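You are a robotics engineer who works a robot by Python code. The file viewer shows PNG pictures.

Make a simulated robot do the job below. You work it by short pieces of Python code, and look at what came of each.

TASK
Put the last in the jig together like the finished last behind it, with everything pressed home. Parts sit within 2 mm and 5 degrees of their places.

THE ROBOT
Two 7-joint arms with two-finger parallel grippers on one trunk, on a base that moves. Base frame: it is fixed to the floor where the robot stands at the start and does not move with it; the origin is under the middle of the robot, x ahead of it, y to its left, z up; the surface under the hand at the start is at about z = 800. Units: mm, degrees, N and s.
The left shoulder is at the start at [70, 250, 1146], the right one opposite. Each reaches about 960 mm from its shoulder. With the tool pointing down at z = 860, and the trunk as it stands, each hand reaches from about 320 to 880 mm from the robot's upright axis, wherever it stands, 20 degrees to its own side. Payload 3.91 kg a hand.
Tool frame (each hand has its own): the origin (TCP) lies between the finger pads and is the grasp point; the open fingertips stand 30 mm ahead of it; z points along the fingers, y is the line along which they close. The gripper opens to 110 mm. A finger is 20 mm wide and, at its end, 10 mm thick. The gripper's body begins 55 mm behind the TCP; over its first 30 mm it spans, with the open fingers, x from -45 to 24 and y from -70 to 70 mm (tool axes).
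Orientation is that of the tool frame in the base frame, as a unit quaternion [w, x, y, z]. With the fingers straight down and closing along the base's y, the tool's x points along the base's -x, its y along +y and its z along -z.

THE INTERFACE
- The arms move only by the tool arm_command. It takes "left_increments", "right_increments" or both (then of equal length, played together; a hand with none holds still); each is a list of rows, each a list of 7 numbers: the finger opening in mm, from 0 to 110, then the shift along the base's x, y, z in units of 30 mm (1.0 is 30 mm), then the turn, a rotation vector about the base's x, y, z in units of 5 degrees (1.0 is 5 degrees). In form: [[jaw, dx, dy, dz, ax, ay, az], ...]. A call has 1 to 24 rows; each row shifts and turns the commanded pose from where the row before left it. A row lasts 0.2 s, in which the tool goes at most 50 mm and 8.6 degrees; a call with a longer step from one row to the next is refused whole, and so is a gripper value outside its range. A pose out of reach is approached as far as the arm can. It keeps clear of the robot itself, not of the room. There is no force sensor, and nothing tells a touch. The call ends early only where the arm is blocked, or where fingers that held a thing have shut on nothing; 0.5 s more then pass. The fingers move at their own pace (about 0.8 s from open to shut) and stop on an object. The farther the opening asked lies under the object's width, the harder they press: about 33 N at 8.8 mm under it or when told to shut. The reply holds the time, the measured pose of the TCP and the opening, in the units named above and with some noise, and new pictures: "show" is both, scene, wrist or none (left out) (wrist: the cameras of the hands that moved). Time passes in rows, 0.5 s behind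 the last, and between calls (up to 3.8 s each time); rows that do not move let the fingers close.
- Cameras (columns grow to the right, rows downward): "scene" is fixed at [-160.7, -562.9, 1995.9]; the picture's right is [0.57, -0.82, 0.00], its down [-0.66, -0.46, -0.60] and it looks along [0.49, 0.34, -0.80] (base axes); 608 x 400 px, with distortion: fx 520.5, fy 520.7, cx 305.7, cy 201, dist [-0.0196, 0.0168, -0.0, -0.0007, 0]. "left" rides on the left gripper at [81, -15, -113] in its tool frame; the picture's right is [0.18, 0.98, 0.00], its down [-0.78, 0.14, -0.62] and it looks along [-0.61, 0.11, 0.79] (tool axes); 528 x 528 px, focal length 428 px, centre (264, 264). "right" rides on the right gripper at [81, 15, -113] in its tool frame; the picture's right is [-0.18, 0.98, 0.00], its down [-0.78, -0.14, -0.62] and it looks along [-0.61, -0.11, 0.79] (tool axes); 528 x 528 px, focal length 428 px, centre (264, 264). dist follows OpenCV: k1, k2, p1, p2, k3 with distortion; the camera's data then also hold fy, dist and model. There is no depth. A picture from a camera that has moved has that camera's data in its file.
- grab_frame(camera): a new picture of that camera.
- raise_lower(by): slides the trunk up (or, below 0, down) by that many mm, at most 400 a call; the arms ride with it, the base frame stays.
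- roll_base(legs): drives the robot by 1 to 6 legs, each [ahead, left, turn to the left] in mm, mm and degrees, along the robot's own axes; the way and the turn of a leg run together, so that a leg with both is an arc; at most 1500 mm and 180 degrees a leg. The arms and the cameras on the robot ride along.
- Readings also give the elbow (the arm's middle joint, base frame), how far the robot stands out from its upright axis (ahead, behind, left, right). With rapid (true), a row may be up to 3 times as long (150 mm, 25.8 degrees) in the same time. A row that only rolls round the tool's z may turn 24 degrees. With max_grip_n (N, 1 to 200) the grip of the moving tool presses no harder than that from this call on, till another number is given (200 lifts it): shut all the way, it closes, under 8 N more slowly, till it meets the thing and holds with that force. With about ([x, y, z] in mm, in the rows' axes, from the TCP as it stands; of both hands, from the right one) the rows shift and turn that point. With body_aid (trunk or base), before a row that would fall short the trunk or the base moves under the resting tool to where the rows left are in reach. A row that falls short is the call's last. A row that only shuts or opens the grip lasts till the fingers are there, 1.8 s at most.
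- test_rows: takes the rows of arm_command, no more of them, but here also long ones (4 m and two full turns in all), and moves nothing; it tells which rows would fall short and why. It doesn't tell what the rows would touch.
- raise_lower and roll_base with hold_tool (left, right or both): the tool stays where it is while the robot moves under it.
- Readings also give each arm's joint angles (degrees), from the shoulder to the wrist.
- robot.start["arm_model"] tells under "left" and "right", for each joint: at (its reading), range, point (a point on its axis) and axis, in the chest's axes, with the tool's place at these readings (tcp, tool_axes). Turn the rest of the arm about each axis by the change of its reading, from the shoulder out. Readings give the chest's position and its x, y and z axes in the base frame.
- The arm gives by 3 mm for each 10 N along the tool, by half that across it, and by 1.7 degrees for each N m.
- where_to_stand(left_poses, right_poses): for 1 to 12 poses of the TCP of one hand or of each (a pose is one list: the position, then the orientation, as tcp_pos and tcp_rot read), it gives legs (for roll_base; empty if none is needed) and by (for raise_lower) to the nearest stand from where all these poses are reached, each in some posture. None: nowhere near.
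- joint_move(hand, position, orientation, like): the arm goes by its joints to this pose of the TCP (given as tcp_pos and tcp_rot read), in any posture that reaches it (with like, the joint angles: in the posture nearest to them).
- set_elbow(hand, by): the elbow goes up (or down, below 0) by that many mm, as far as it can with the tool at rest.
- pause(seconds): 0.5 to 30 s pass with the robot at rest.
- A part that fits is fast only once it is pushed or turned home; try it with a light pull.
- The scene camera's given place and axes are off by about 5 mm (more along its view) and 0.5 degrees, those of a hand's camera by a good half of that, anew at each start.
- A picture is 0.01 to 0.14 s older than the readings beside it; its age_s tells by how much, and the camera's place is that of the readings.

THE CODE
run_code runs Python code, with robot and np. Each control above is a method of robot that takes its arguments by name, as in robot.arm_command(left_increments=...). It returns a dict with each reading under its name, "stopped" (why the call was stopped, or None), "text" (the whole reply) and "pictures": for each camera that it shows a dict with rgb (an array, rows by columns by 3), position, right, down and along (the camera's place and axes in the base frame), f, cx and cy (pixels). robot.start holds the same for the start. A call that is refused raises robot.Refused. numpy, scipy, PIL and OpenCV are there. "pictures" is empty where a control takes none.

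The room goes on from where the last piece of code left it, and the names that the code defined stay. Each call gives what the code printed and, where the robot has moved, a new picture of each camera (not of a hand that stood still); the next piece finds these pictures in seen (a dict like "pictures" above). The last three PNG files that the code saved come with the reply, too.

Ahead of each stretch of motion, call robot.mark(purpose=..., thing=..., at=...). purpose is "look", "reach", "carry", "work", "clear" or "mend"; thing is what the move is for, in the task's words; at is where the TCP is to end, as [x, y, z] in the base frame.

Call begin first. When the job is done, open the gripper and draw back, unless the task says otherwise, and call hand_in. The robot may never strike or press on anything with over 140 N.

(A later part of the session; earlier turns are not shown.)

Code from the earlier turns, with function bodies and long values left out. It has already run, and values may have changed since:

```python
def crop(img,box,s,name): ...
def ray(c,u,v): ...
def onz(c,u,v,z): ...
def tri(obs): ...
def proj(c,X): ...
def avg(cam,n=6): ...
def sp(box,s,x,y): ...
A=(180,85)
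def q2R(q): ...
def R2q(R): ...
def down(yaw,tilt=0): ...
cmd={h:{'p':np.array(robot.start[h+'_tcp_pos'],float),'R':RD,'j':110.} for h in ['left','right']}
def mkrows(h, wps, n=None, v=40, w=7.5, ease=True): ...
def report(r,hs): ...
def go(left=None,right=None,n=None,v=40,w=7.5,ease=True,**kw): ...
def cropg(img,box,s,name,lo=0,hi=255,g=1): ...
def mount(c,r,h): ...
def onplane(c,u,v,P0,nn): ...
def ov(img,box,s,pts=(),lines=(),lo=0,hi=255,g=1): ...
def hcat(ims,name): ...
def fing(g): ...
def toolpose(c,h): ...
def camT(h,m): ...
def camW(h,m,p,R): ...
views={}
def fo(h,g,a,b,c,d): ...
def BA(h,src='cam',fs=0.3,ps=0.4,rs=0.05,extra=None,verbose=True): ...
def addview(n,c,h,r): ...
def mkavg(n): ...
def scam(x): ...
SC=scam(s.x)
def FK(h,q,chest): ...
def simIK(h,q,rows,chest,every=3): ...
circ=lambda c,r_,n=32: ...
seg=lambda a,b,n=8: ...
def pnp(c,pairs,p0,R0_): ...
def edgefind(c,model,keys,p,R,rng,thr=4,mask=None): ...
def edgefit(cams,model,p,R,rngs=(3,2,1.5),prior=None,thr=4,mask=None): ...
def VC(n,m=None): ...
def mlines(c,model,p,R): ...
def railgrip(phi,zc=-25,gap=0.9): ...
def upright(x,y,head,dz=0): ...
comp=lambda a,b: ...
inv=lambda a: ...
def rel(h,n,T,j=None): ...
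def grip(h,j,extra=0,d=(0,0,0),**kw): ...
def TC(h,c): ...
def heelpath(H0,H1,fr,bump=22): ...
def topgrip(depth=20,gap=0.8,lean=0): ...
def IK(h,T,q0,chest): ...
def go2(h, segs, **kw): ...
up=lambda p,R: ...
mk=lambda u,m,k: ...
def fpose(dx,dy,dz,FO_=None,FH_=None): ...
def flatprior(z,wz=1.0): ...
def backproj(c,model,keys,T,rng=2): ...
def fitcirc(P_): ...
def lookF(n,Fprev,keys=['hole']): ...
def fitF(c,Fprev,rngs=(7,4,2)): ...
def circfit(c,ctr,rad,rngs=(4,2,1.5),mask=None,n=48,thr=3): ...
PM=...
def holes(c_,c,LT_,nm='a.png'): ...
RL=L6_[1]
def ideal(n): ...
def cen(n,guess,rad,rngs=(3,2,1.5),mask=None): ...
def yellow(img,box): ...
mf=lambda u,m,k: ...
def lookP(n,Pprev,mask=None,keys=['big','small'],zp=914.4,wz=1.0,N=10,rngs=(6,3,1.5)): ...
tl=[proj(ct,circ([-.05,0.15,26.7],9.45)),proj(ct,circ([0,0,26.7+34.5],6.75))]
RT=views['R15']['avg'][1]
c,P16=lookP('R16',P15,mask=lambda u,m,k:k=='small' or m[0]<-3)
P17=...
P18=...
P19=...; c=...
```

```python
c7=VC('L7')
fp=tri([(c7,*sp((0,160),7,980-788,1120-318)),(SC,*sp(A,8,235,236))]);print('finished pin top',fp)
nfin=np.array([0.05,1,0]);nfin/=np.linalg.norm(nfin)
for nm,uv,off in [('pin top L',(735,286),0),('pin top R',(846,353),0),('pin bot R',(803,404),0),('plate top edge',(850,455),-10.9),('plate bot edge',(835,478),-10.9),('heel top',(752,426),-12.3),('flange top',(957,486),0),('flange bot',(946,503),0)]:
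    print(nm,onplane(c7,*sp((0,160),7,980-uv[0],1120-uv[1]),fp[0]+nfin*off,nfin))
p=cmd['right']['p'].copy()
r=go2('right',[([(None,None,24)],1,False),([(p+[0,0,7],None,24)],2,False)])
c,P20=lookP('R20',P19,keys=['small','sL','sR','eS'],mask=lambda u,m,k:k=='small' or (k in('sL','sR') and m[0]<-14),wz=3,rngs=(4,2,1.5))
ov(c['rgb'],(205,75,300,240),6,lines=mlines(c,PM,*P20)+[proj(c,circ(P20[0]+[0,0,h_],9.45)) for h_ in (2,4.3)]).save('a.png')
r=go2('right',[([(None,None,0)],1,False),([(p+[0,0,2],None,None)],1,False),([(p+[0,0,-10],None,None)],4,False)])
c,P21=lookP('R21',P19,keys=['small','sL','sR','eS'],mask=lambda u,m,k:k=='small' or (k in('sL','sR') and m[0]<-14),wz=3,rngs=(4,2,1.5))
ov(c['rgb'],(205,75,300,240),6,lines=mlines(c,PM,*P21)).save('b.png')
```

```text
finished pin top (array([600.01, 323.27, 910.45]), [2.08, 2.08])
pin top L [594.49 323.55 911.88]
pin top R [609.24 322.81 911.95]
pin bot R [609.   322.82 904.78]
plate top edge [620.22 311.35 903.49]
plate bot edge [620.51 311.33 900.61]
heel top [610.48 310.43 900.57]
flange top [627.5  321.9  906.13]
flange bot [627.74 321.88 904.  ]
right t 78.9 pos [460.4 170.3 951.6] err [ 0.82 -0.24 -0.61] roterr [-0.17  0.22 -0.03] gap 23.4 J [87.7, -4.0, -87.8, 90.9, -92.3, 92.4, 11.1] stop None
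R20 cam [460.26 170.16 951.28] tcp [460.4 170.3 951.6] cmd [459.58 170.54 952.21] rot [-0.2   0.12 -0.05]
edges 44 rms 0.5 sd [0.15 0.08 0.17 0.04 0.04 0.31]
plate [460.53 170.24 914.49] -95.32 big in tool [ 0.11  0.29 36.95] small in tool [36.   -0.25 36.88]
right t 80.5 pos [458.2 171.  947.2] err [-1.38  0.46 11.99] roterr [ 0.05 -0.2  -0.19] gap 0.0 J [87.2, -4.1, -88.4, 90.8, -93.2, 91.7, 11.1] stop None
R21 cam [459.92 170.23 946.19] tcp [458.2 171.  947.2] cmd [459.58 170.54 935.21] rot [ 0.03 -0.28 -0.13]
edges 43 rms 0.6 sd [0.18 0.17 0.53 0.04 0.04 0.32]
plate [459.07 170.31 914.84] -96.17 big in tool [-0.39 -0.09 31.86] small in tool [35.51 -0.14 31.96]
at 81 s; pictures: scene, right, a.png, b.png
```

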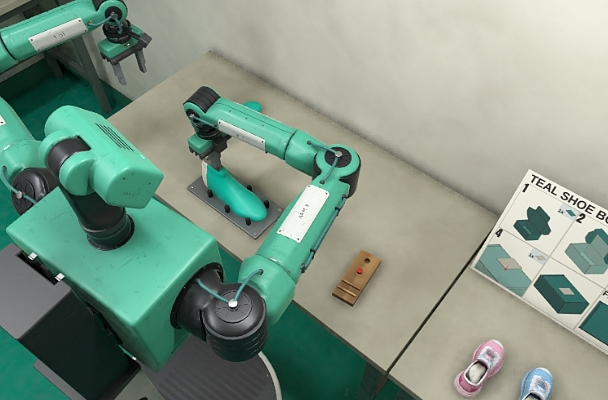

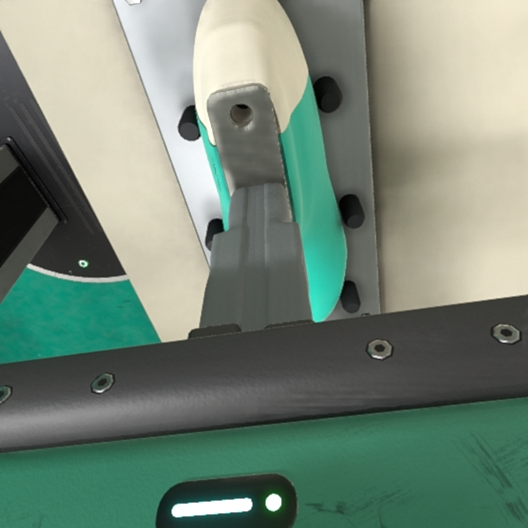

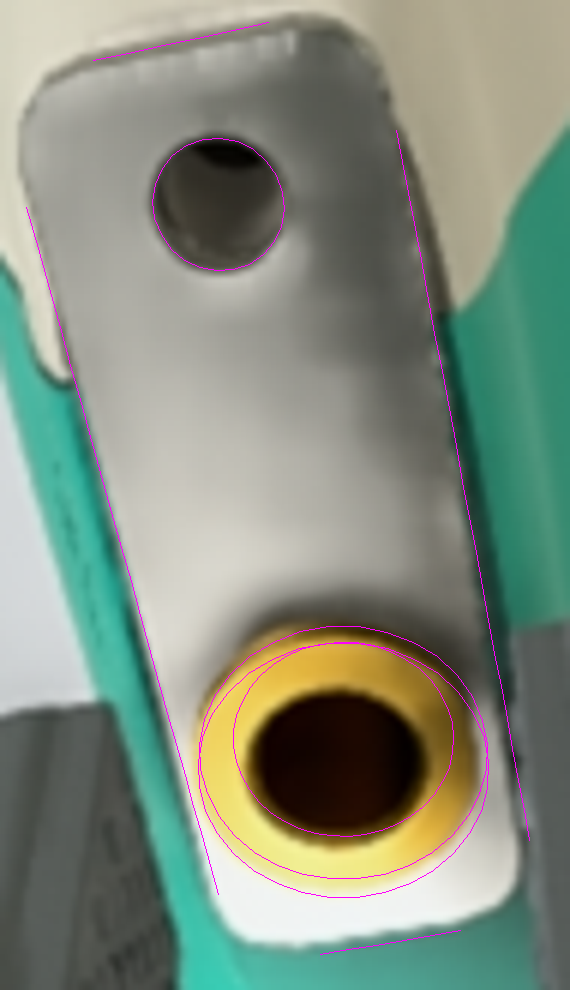

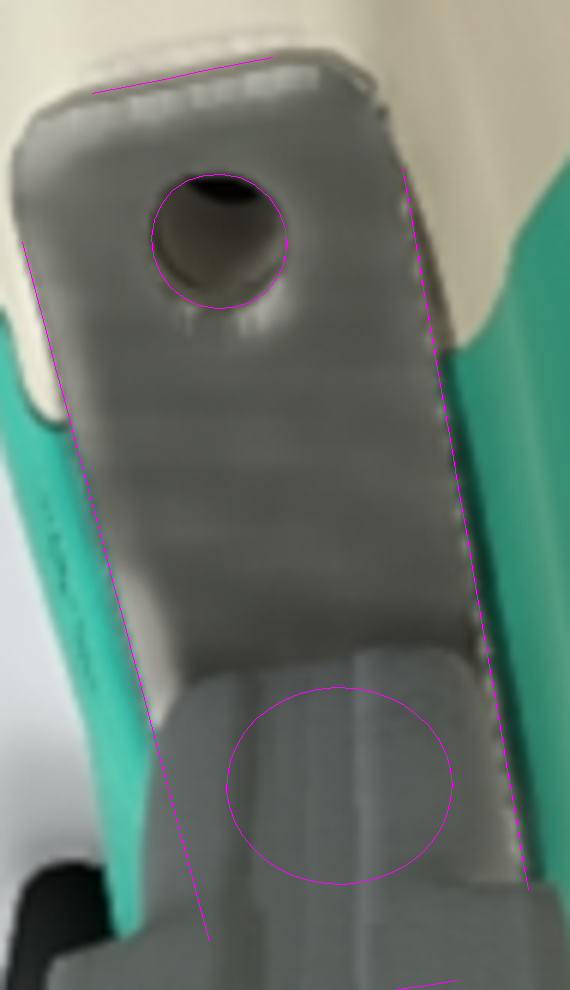

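```python
r=go2('right',[([(p+[0,0,4],None,None)],3,False),([(None,None,24)],1,False),([(p+[0,0,-1.1],None,None)],2,False),([(None,None,0)],1,False)],max_grip_n=3)
c,P22=lookP('R22',P19,keys=['small','sL','sR','eS'],mask=lambda u,m,k:k=='small' or (k in('sL','sR') and m[0]<-14),wz=3,rngs=(4,2,1.5))
hcat([ov(views[n]['c']['rgb'],(205,75,300,250),5,lines=tl[:1]+mlines(VC('R19'),PM,*P19)[1:2]) for n in('R19','R22')],'a.png')
```

```text
right t 82.9 pos [460.1 171.7 944.9] err [0.52 1.16 0.79] roterr [-0.34  0.06 -0.19] gap 18.2 J [87.2, -4.1, -88.5, 90.6, -92.8, 91.8, 10.9] stop None
R22 cam [460.13 169.84 945.01] tcp [460.1 171.7 944.9] cmd [459.58 170.54 944.11] rot [-0.37  0.05 -0.13]
edges 44 rms 0.54 sd [0.15 0.1  0.23 0.04 0.04 0.29]
plate [460.93 169.61 914.55] -94.88 big in tool [-0.92  0.96 30.41] small in tool [34.97  0.09 30.24]
at 83 s; pictures: scene, right, a.png
```

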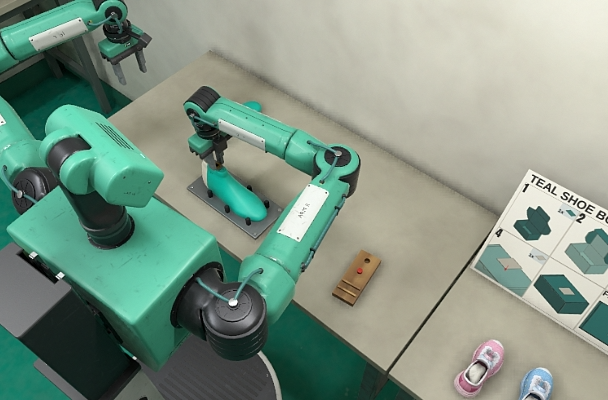

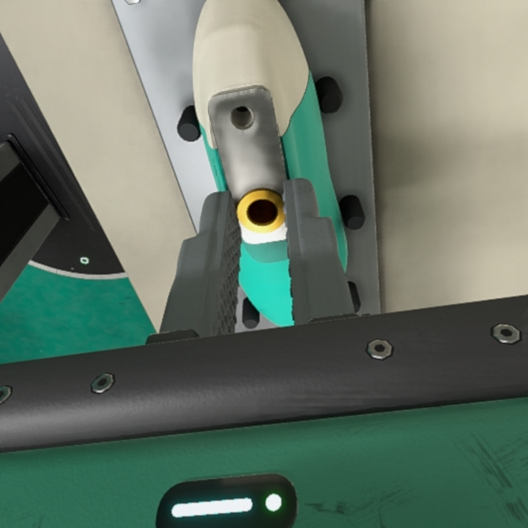

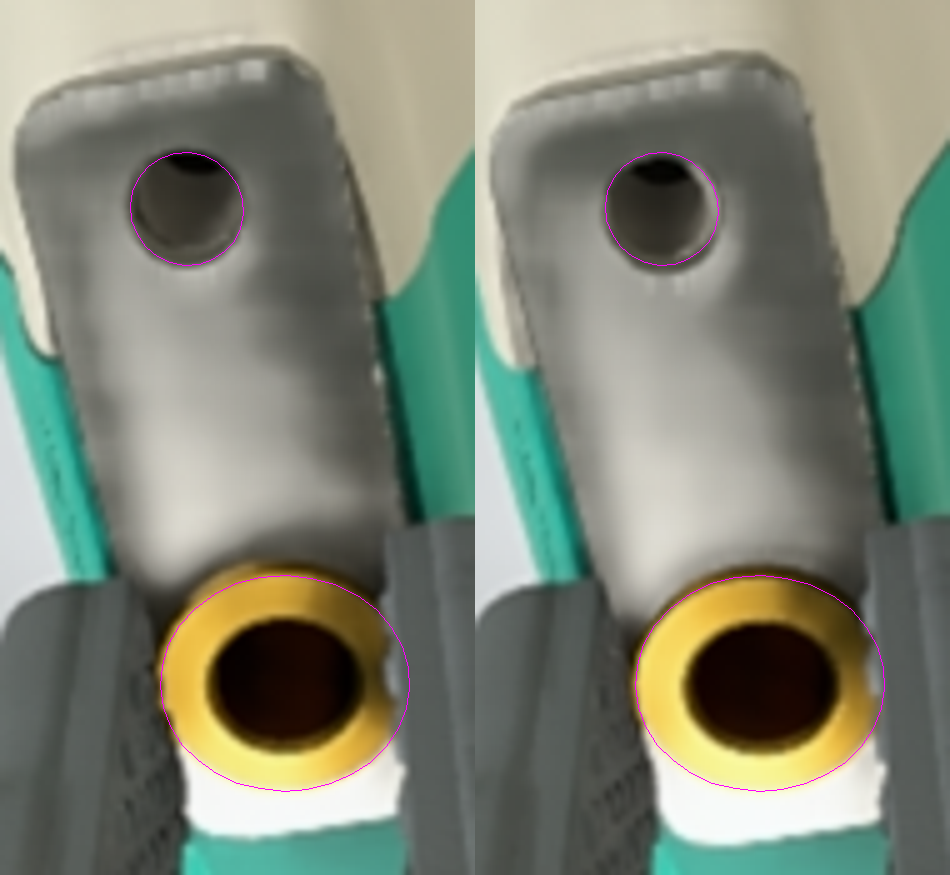

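```python
r=go(right=[(cmd['right']['p']+[0,0,3.5],None,None)],n=2)
c,P23=lookP('R23',P19,keys=['small','sL','sR','eS'],mask=lambda u,m,k:k=='small' or (k in('sL','sR') and m[0]<-14),wz=3,rngs=(4,2,1.5))
hcat([ov(views[n]['c']['rgb'],(205,75,300,250),6,lines=tl[:1]+mlines(VC('R22'),PM,*P22)[1:2]) for n in('R22','R23')],'a.png')
```

```text
right t 83.9 pos [459.  170.3 949.6] err [-0.58 -0.24  1.99] roterr [-0.28 -0.18 -0.11] gap 8.3 J [87.6, -4.1, -88.2, 90.8, -92.6, 92.1, 11.1] stop stopped in row 2 (right hand): the held thing left the tool; the commanded pose is now the measured one
R23 cam [459.8  169.69 947.97] tcp [459.  170.3 949.6] cmd [459.58 170.54 947.61] rot [-0.28 -0.1  -0.05]
edges 38 rms 0.65 sd [0.39 0.11 0.19 0.04 0.04 0.66]
plate [457.76 168.87 914.5 ] -99.57 big in tool [-1.19 -1.56 34.28] small in tool [34.64  0.56 34.18]
at 84 s; pictures: scene, right, a.png
```

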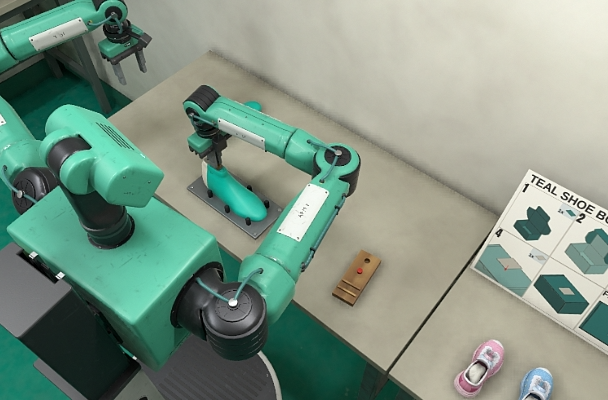

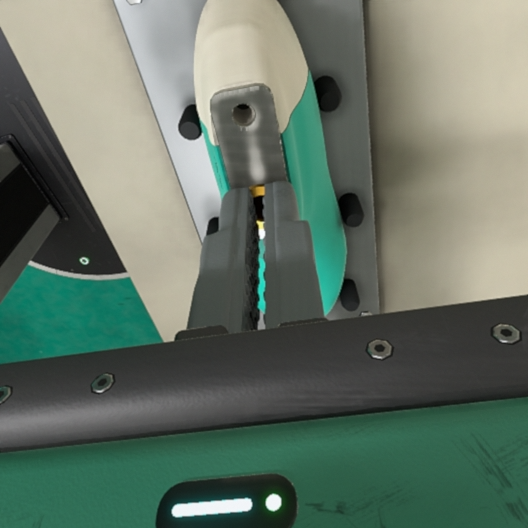

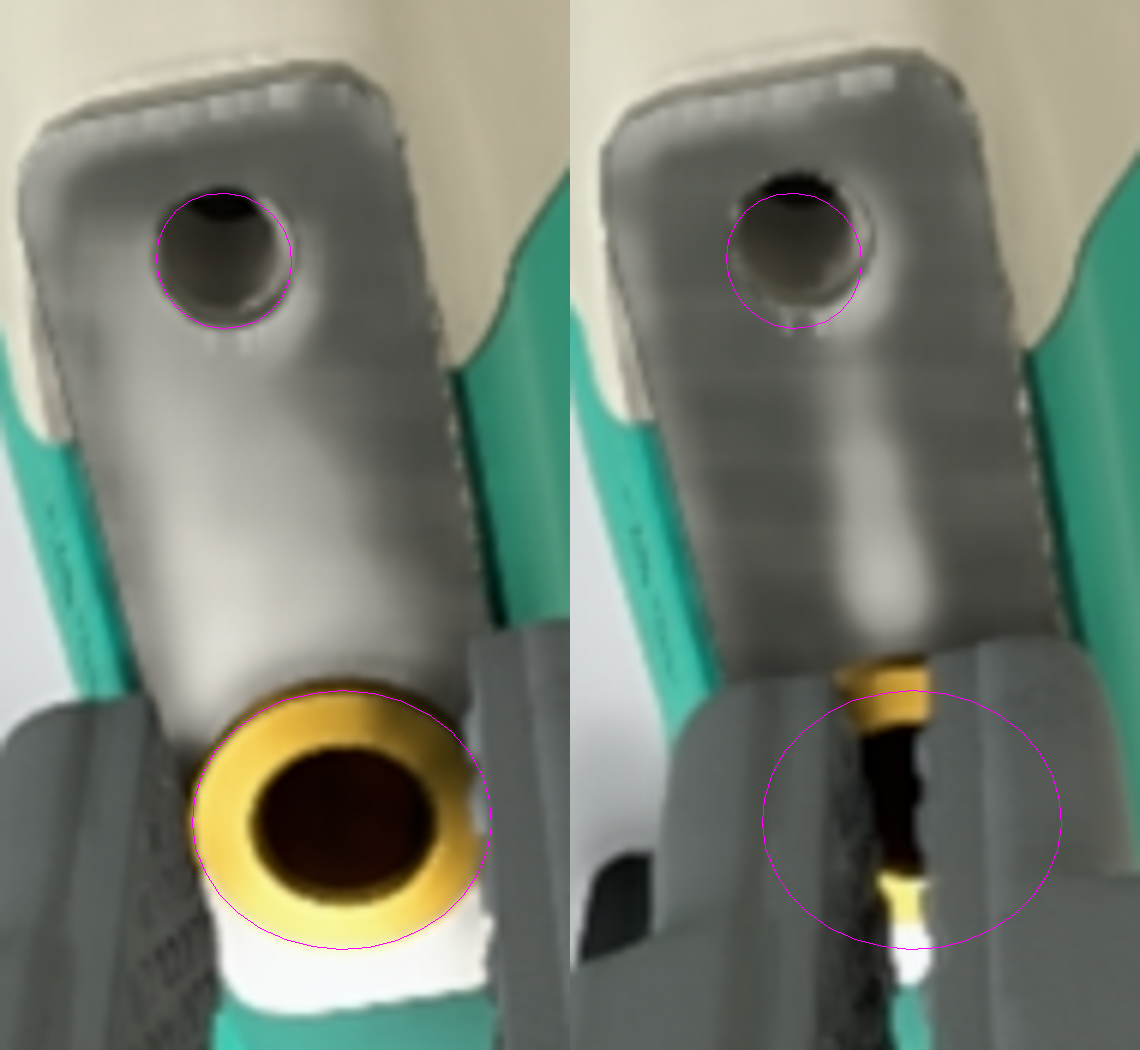

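```python
cmd['right']={'p':views['R23']['avg'][0].copy(),'R':views['R23']['avg'][1],'j':0}
robot.mark(purpose='reach',thing='red pin',at=[449,-302,849.5])
r=go2('right',[([([459,165,972],down(-96.2),12),([456,60,975],None,24),([451,-200,935],None,None),([449,-290,890],None,None),([448.5,-302.5,866],None,None)],15,True)],max_grip_n=200)
R24=avg('right',10);addview('R24',R24,'right',r);c=VC('R24')
ov(R24['rgb'],(205,150,315,250),10,lines=[proj(c,circ([448.9,-302.1,825.7],6.8)),proj(c,circ([448.9,-302.1,817],6.8))]).save('a.png')
```

```text
right t 88.3 pos [ 451.2 -303.4  867.2] err [ 2.7 -0.9  1.2] roterr [ 0.01  0.16 -0.12] gap 24.0 J [77.2, 66.5, -90.0, 125.1, -101.0, 83.3, -24.5] stop None
R24 cam [ 450.17 -304.37  868.29] tcp [ 451.2 -303.4  867.2] cmd [ 448.5 -302.5  866. ] rot [ 0.02  0.11 -0.05]
at 88 s; pictures: scene, right, a.png
```

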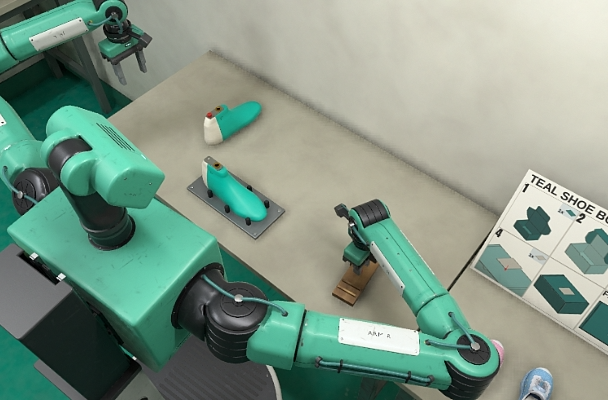

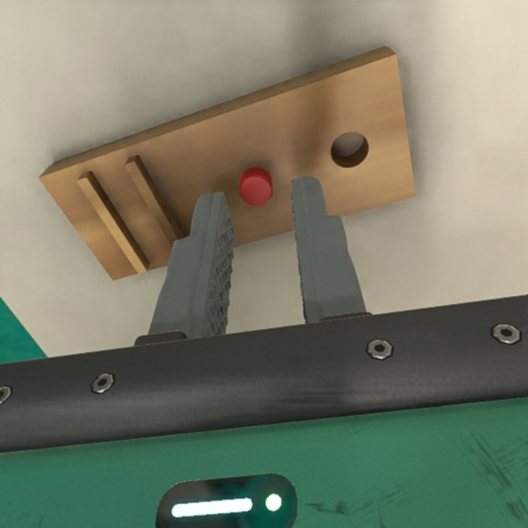

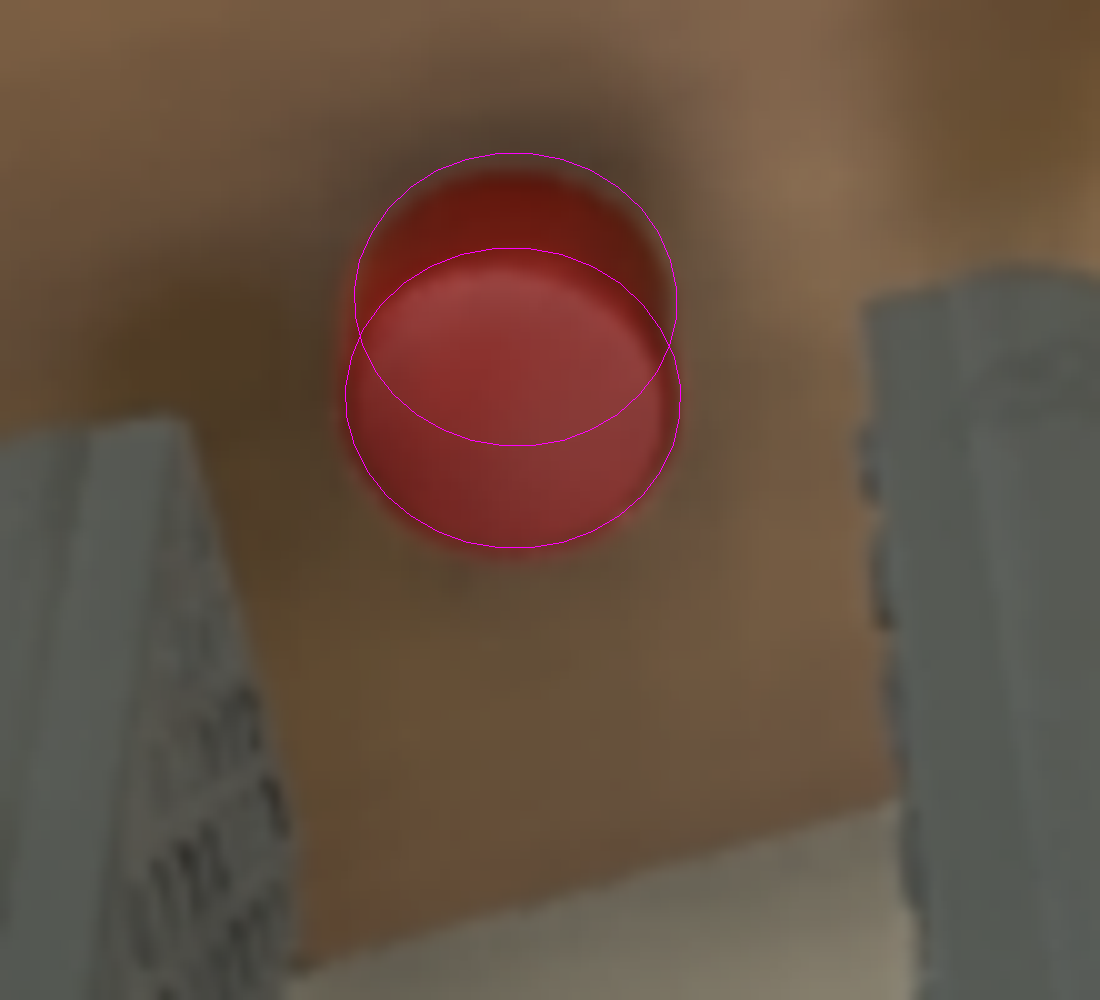

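```python
def redcam(c):
    a=c['rgb'].astype(float);g=np.clip((a[...,0]-a[...,1])/(a[...,0]+a[...,1]+1)*400,0,255);o=dict(c);o['rgb']=np.dstack([g]*3);return o
pn=circfit(redcam(c),[448.7,-302.7,825.5],6.8,rngs=(2,1.5),mask=lambda u,m,k:m[1]<1.0);print(pn)
pn2=onz(c,*sp((205,150),10,509,410),825.7);print(pn2)
r=go(right=[rel('right','R24',(pn2+[0,0,24.2],down(-96.2)),20)],n=3)
R25=avg('right',10);addview('R25',R25,'right',r);ct=TC('right',R25)
zt_=views['R25']['avg'][0][2]-825.7
pt=circfit(redcam(ct),[0,0,zt_],6.8,rngs=(4,2,1.5),mask=lambda u,m,k:m[0]<1.0);print(pt)
ov(R25['rgb'],(205,160,315,260),10,lines=[proj(ct,circ([0,0,zt_],6.8)),proj(ct,circ([0,0,zt_+8.5],6.8))]).save('a.png')
```

```text
(array([ 448.68, -302.53,  825.5 ]), 6.84, 26, 0.07)
[ 448.62 -302.41  825.7 ]
right t 89.4 pos [ 448.1 -301.5  850.8] err [ 1.66 -0.48  2.64] roterr [ 0.18  0.1  -0.01] gap 20.9 J [75.3, 66.2, -90.8, 125.1, -103.3, 81.5, -23.9] stop None
R25 cam [ 446.94 -301.94  850.9 ] tcp [ 448.1 -301.5  850.8] cmd [ 446.44 -301.02  848.16] rot [ 0.17  0.09 -0.01]
(array([-1.82,  1.11, 25.15]), 6.86, 26, 0.07)
at 89 s; pictures: scene, right, a.png
```

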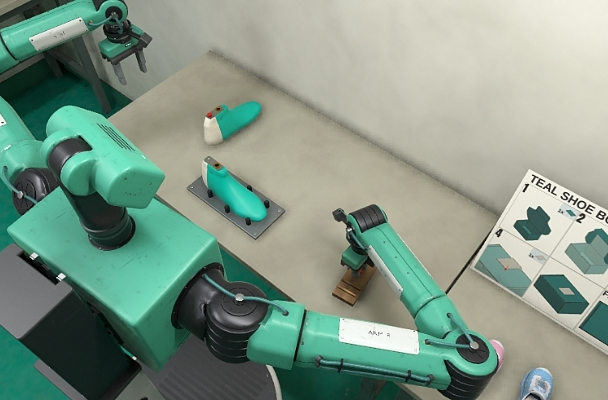

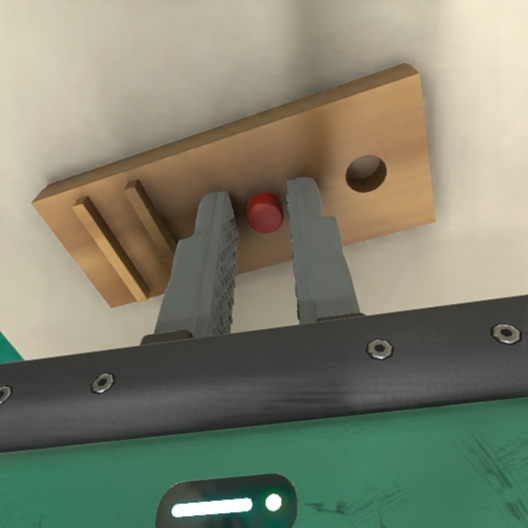

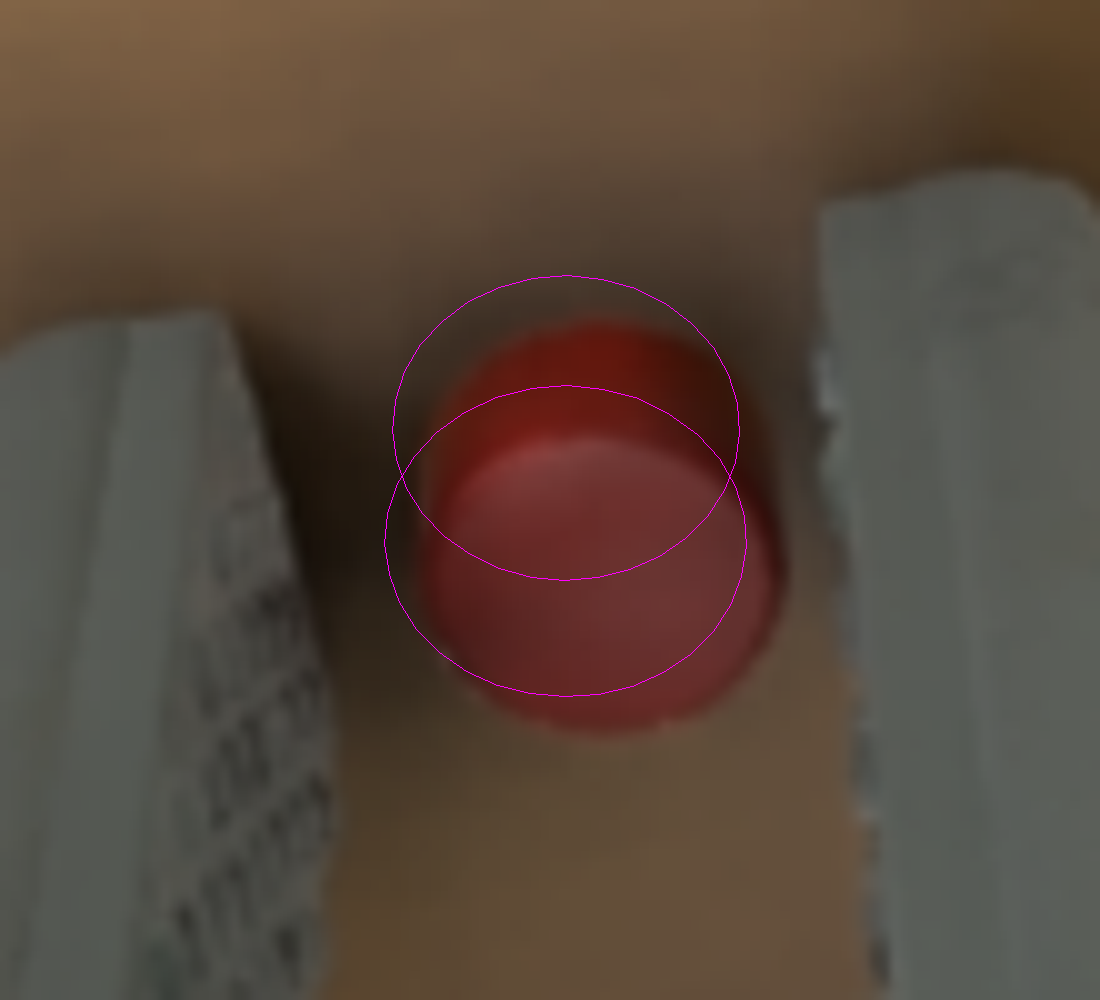

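```python
p=cmd['right']['p']+cmd['right']['R'].apply([-1.0,1.0,0.6])
r=go2('right',[([(p,None,None)],1,False),([(None,None,0)],1,False)],max_grip_n=33)
R26=avg('right',10);addview('R26',R26,'right',r)
if 11<r['right_finger_gap']<15:
    robot.mark(purpose='carry',thing='red pin',at=[463.5,206,947])
    r=go(right=[(cmd['right']['p']+[0,0,24],None,None)],n=4)
    R27=avg('right',12);addview('R27',R27,'right',r);ct=TC('right',R27)
    for cc in (R26,R27):
        pt=circfit(redcam(TC('right',cc)),[-.8,0,24.6],6.8,rngs=(3,2,1.5),mask=lambda u,m,k:m[0]<-3);print(pt)
    ls=[proj(ct,circ(pt[0],6.8)),proj(ct,circ(pt[0]+[0,0,8.3],6.8)),proj(ct,circ(pt[0]+[0,0,8.3+16],3.25))]
    hcat([ov(c_['rgb'],(230,145,295,240),9,lines=ls,g=.7) for c_ in (R26,R27)],'a.png')
```

```text
right t 90.0 pos [ 447.8 -301.1  849.9] err [0.48 1.02 2.34] roterr [ 0.18  0.1  -0.01] gap 12.7 J [75.3, 66.1, -90.8, 124.8, -103.2, 81.5, -24.1] stop None
R26 cam [ 448.36 -302.17  849.91] tcp [ 447.8 -301.1  849.9] cmd [ 447.32 -302.12  847.56] rot [ 0.2   0.11 -0.05]
right t 91.1 pos [ 447.5 -301.4  873.1] err [0.18 0.72 1.54] roterr [ 0.09  0.02 -0.01] gap 12.7 J [77.0, 66.7, -89.2, 125.8, -100.8, 83.7, -24.1] stop None
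R27 cam [ 448.38 -300.88  871.92] tcp [ 447.5 -301.4  873.1] cmd [ 447.32 -302.12  871.56] rot [0.15 0.05 0.04]
(array([-1.15, -0.04, 24.6 ]), 6.79, 15, 0.15)
(array([-1.07,  0.02, 24.6 ]), 6.81, 14, 0.02)
at 91 s; pictures: scene, right, a.png
```

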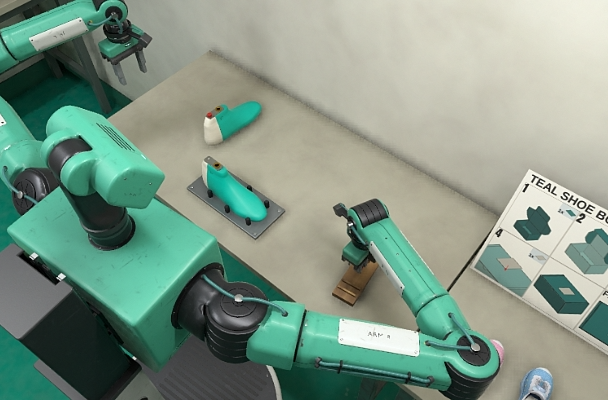

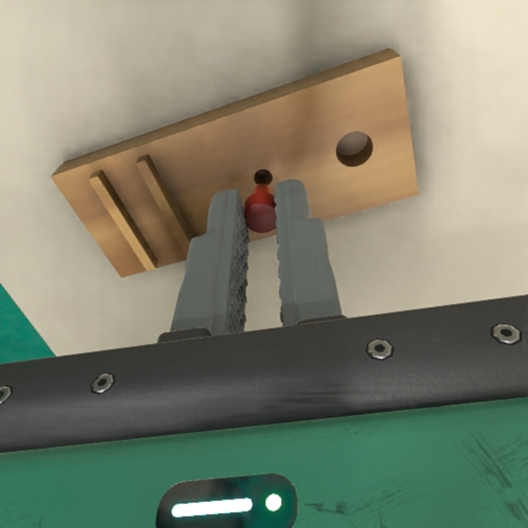

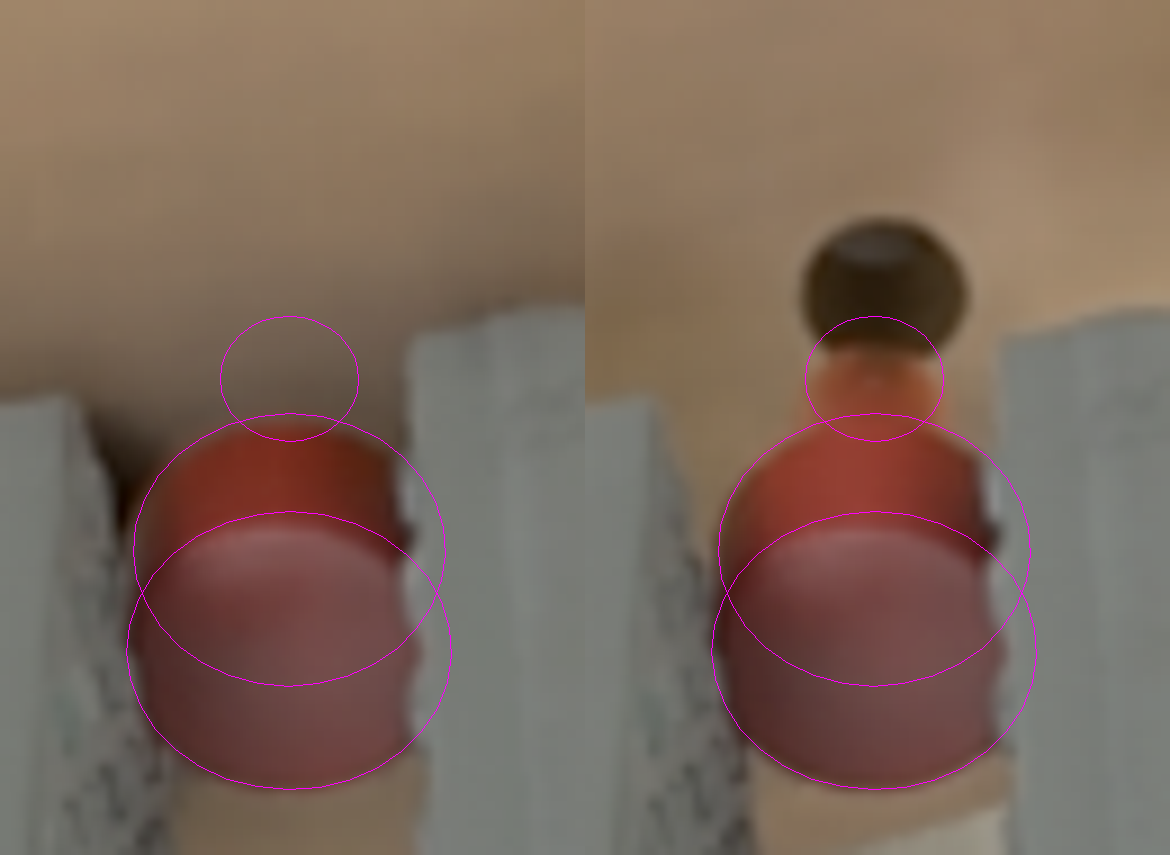

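```python
PA=np.array([-1.15,0.0])
r=go2('right',[([([448,-270,925],None,None),([452,-140,975],None,None),([459,120,988],None,None),([462,185,980],None,None),([463,204,968],None,None)],16,True)])
c,P28=lookP('R28',(np.array([459.4,170,914.4]),RL),keys=['small','sL','sR','eS'],mask=lambda u,m,k:u[1]<178,wz=3,rngs=(6,3,1.5),N=14)
pl=[proj(ct,circ([*PA,24.6],6.8)),proj(ct,circ([*PA,45.5],3.25))]
hcat([ov(c['rgb'],(215,125,305,245),7,lines=mlines(c,PM,*P28)+pl),ov(c['rgb'],(242,148,282,200),16,hi=200,g=.7)],'a.png')
```

```text
right t 95.4 pos [464.7 205.9 968. ] err [1.7 1.9 0. ] roterr [ 0.09  0.02 -0.01] gap 12.7 J [89.7, -9.1, -87.1, 84.1, -90.9, 92.6, 9.4] stop None
R28 cam [464.45 205.58 967.51] tcp [464.7 205.9 968. ] cmd [463. 204. 968.] rot [ 0.16  0.05 -0.01]
edges 18 rms 0.39 sd [1.46 0.14 0.13 0.04 0.04 2.36]
plate [466.44 169.61 914.41] -86.07 big in tool [-35.86   5.69  53.25] small in tool [-0.52 -0.6  53.34]
at 95 s; pictures: scene, right, a.png
```

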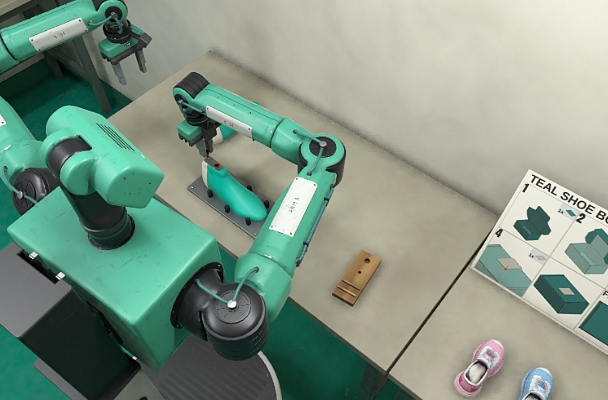

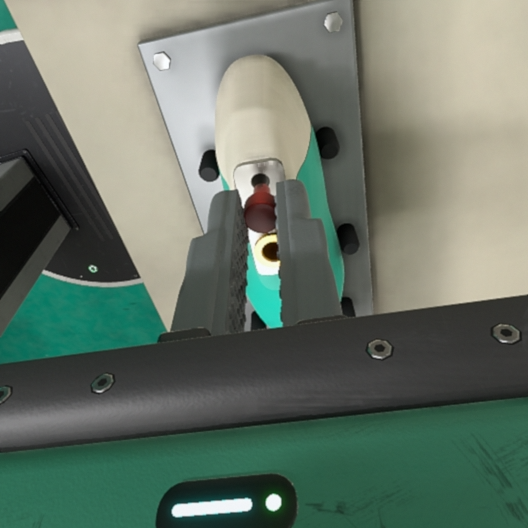

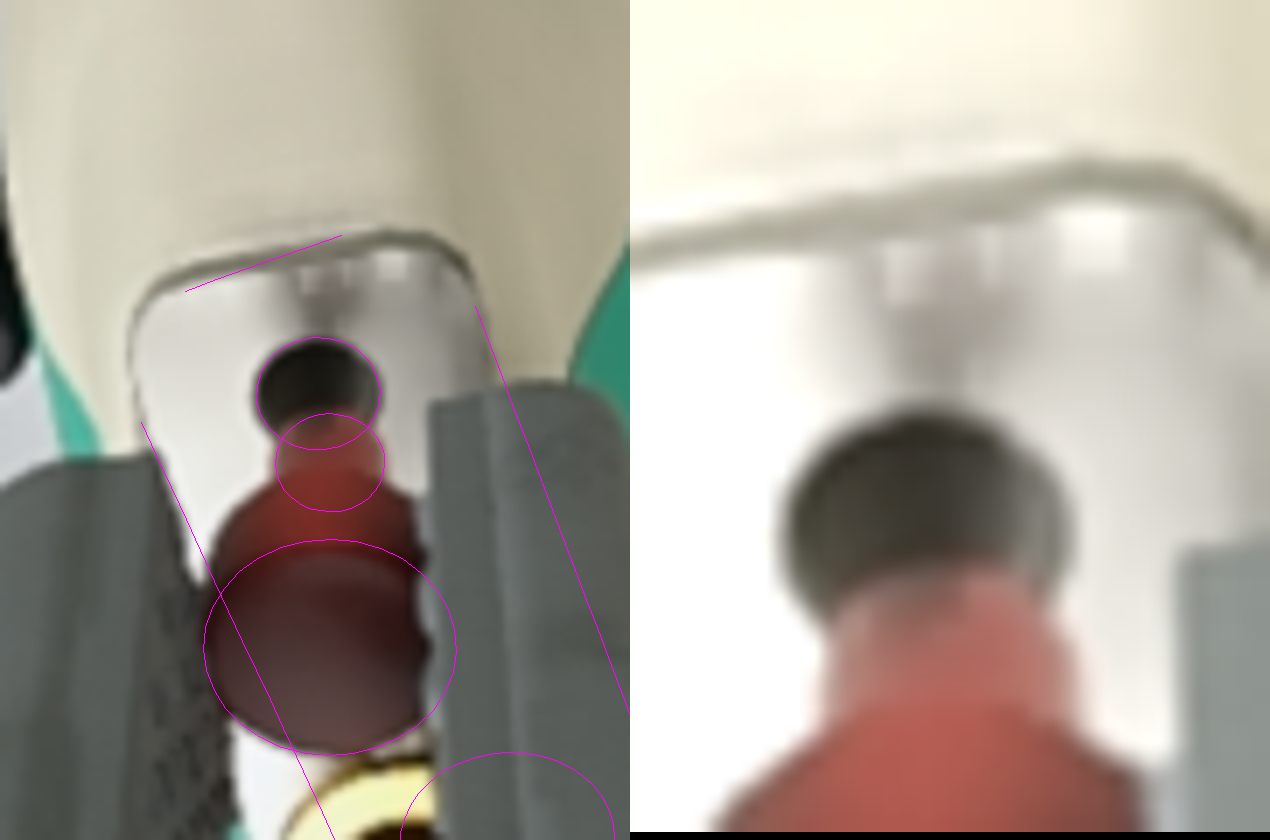

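```python
def lookS(n,guess,N=14):
    c_=avg('right',N);addview(n,c_,'right',r);ct=TC('right',c_);z=views[n]['avg'][0][2]-914.3
    s=circfit(ct,[*guess,z],3.8,rngs=(2.5,1.5,1.2),mask=lambda u,m,k:m[0]>-0.6);print('small hole in tool',s)
    hcat([ov(c_['rgb'],(240,155,285,235),12,lines=[proj(ct,circ(s[0],s[1]))]+pl),ov(c_['rgb'],(240,155,285,235),12)],'a.png');return s
print(circfit(TC('right',views['R28']['c']),[-.5,-.6,53.4],3.8,rngs=(2,1.5),mask=lambda u,m,k:m[0]>-1.5))
RT=views['R28']['avg'][1]
r=go(right=[(cmd['right']['p']+RT.apply([0.5,-1.0,5.5]),None,None)],n=2)
s=lookS('R29',(-1,0.3))
```

```text
(array([-0.87, -0.67, 53.4 ]), 3.98, 30, 0.05)
right t 96.1 pos [463.3 205.5 962.8] err [1.23 0.88 0.3 ] roterr [ 0.09  0.02 -0.01] gap 12.7 J [89.3, -9.1, -87.5, 84.4, -91.2, 92.3, 9.6] stop None
R29 cam [462.7  205.29 963.25] tcp [463.3 205.5 962.8] cmd [462.07 204.62 962.5 ] rot [ 0.11  0.06 -0.01]
small hole in tool (array([-0.43,  0.49, 48.73]), 4.04, 26, 0.04)
at 96 s; pictures: scene, right, a.png
```

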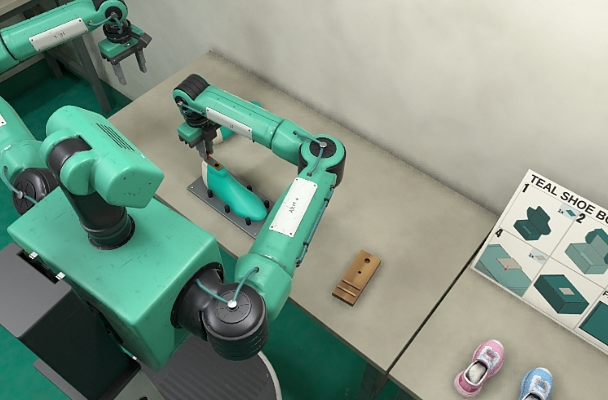

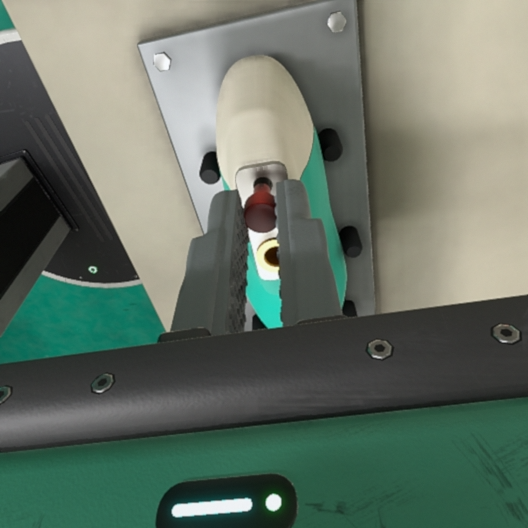

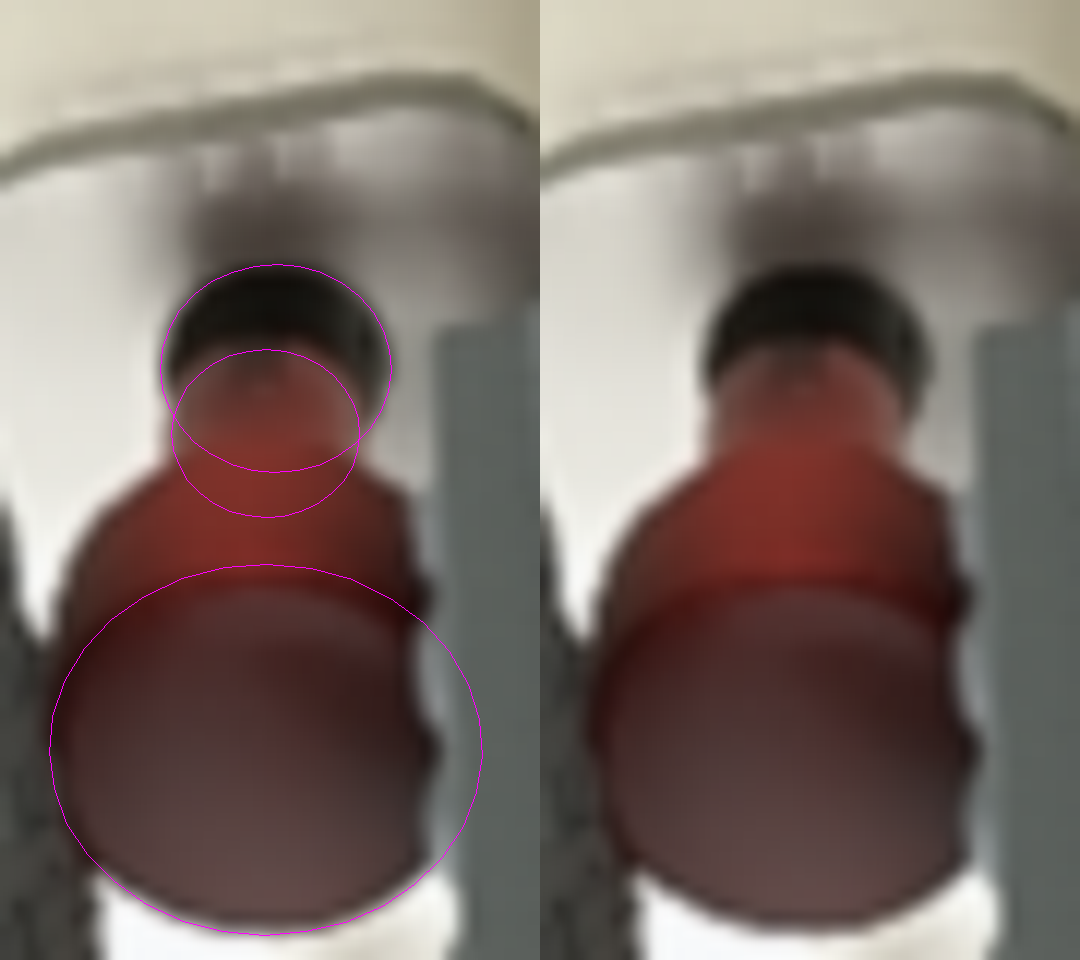

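```python
p=cmd['right']['p']+RT.apply([0.55,0.05,0])
r=go2('right',[([(p-[0,0,1],None,None)],1,False),([(p-[0,0,4.2],None,None)],2,False)])
s=lookS('R30',(-1,0.4))
```

```text
right t 97.2 pos [463.4 206.6 960.1] err [1.23 1.44 1.8 ] roterr [ 0.09  0.02 -0.01] gap 12.7 J [89.1, -9.1, -87.8, 84.5, -91.5, 92.0, 9.7] stop None
R30 cam [463.96 205.79 959.56] tcp [463.4 206.6 960.1] cmd [462.17 205.16 958.3 ] rot [ 0.16  0.   -0.  ]
small hole in tool (array([-0.97,  0.67, 45.53]), 4.14, 26, 0.08)
at 97 s; pictures: scene, right, a.png
```

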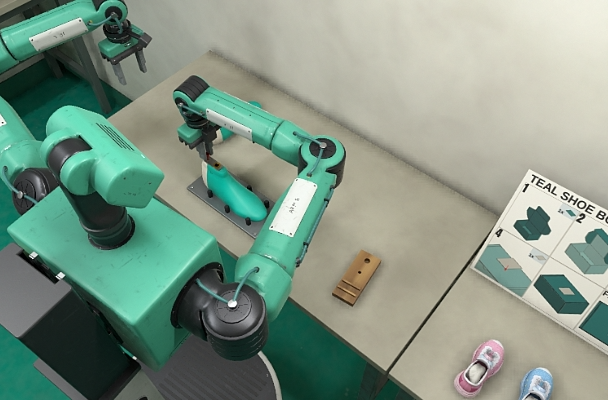

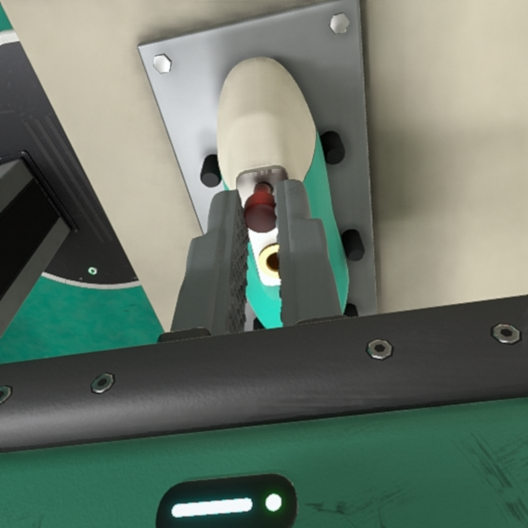

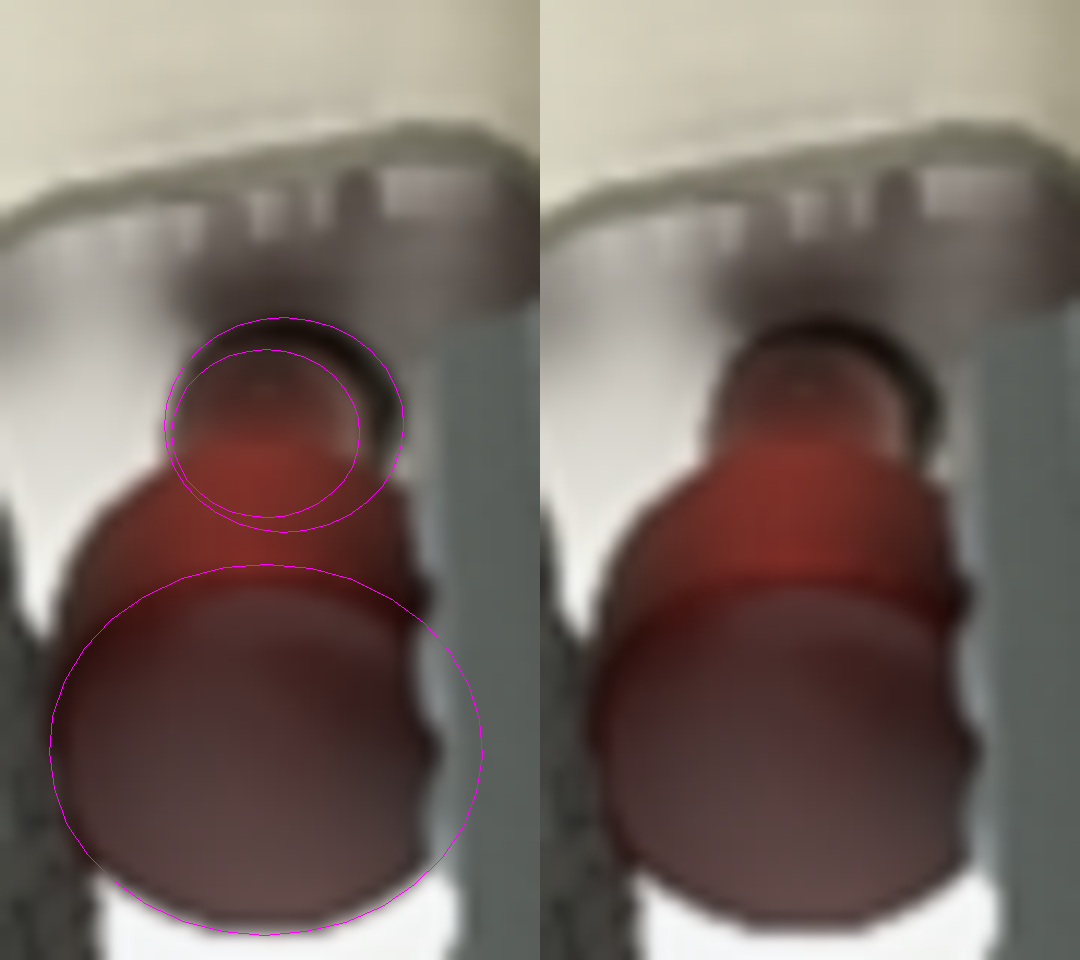

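```python
p=cmd['right']['p']+RT.apply([0.1,0.2,0])
r=go2('right',[([(p-[0,0,1],None,None)],1,False),([(p-[0,0,6.5],None,None)],2,False)])
R31=avg('right',12);addview('R31',R31,'right',r)
hcat([ov(views[n]['c']['rgb'],(235,150,292,240),10,lines=pl) for n in ('R30','R31')],'a.png')
```

```text
right t 98.3 pos [462.7 204.5 952.8] err [ 0.32 -0.74  1.  ] roterr [ 0.09  0.02 -0.01] gap 12.7 J [88.6, -8.9, -88.3, 84.8, -91.9, 91.5, 9.8] stop None
R31 cam [463.37 204.95 951.54] tcp [462.7 204.5 952.8] cmd [462.38 205.24 951.8 ] rot [ 0.16 -0.02  0.04]
at 98 s; pictures: scene, right, a.png
```

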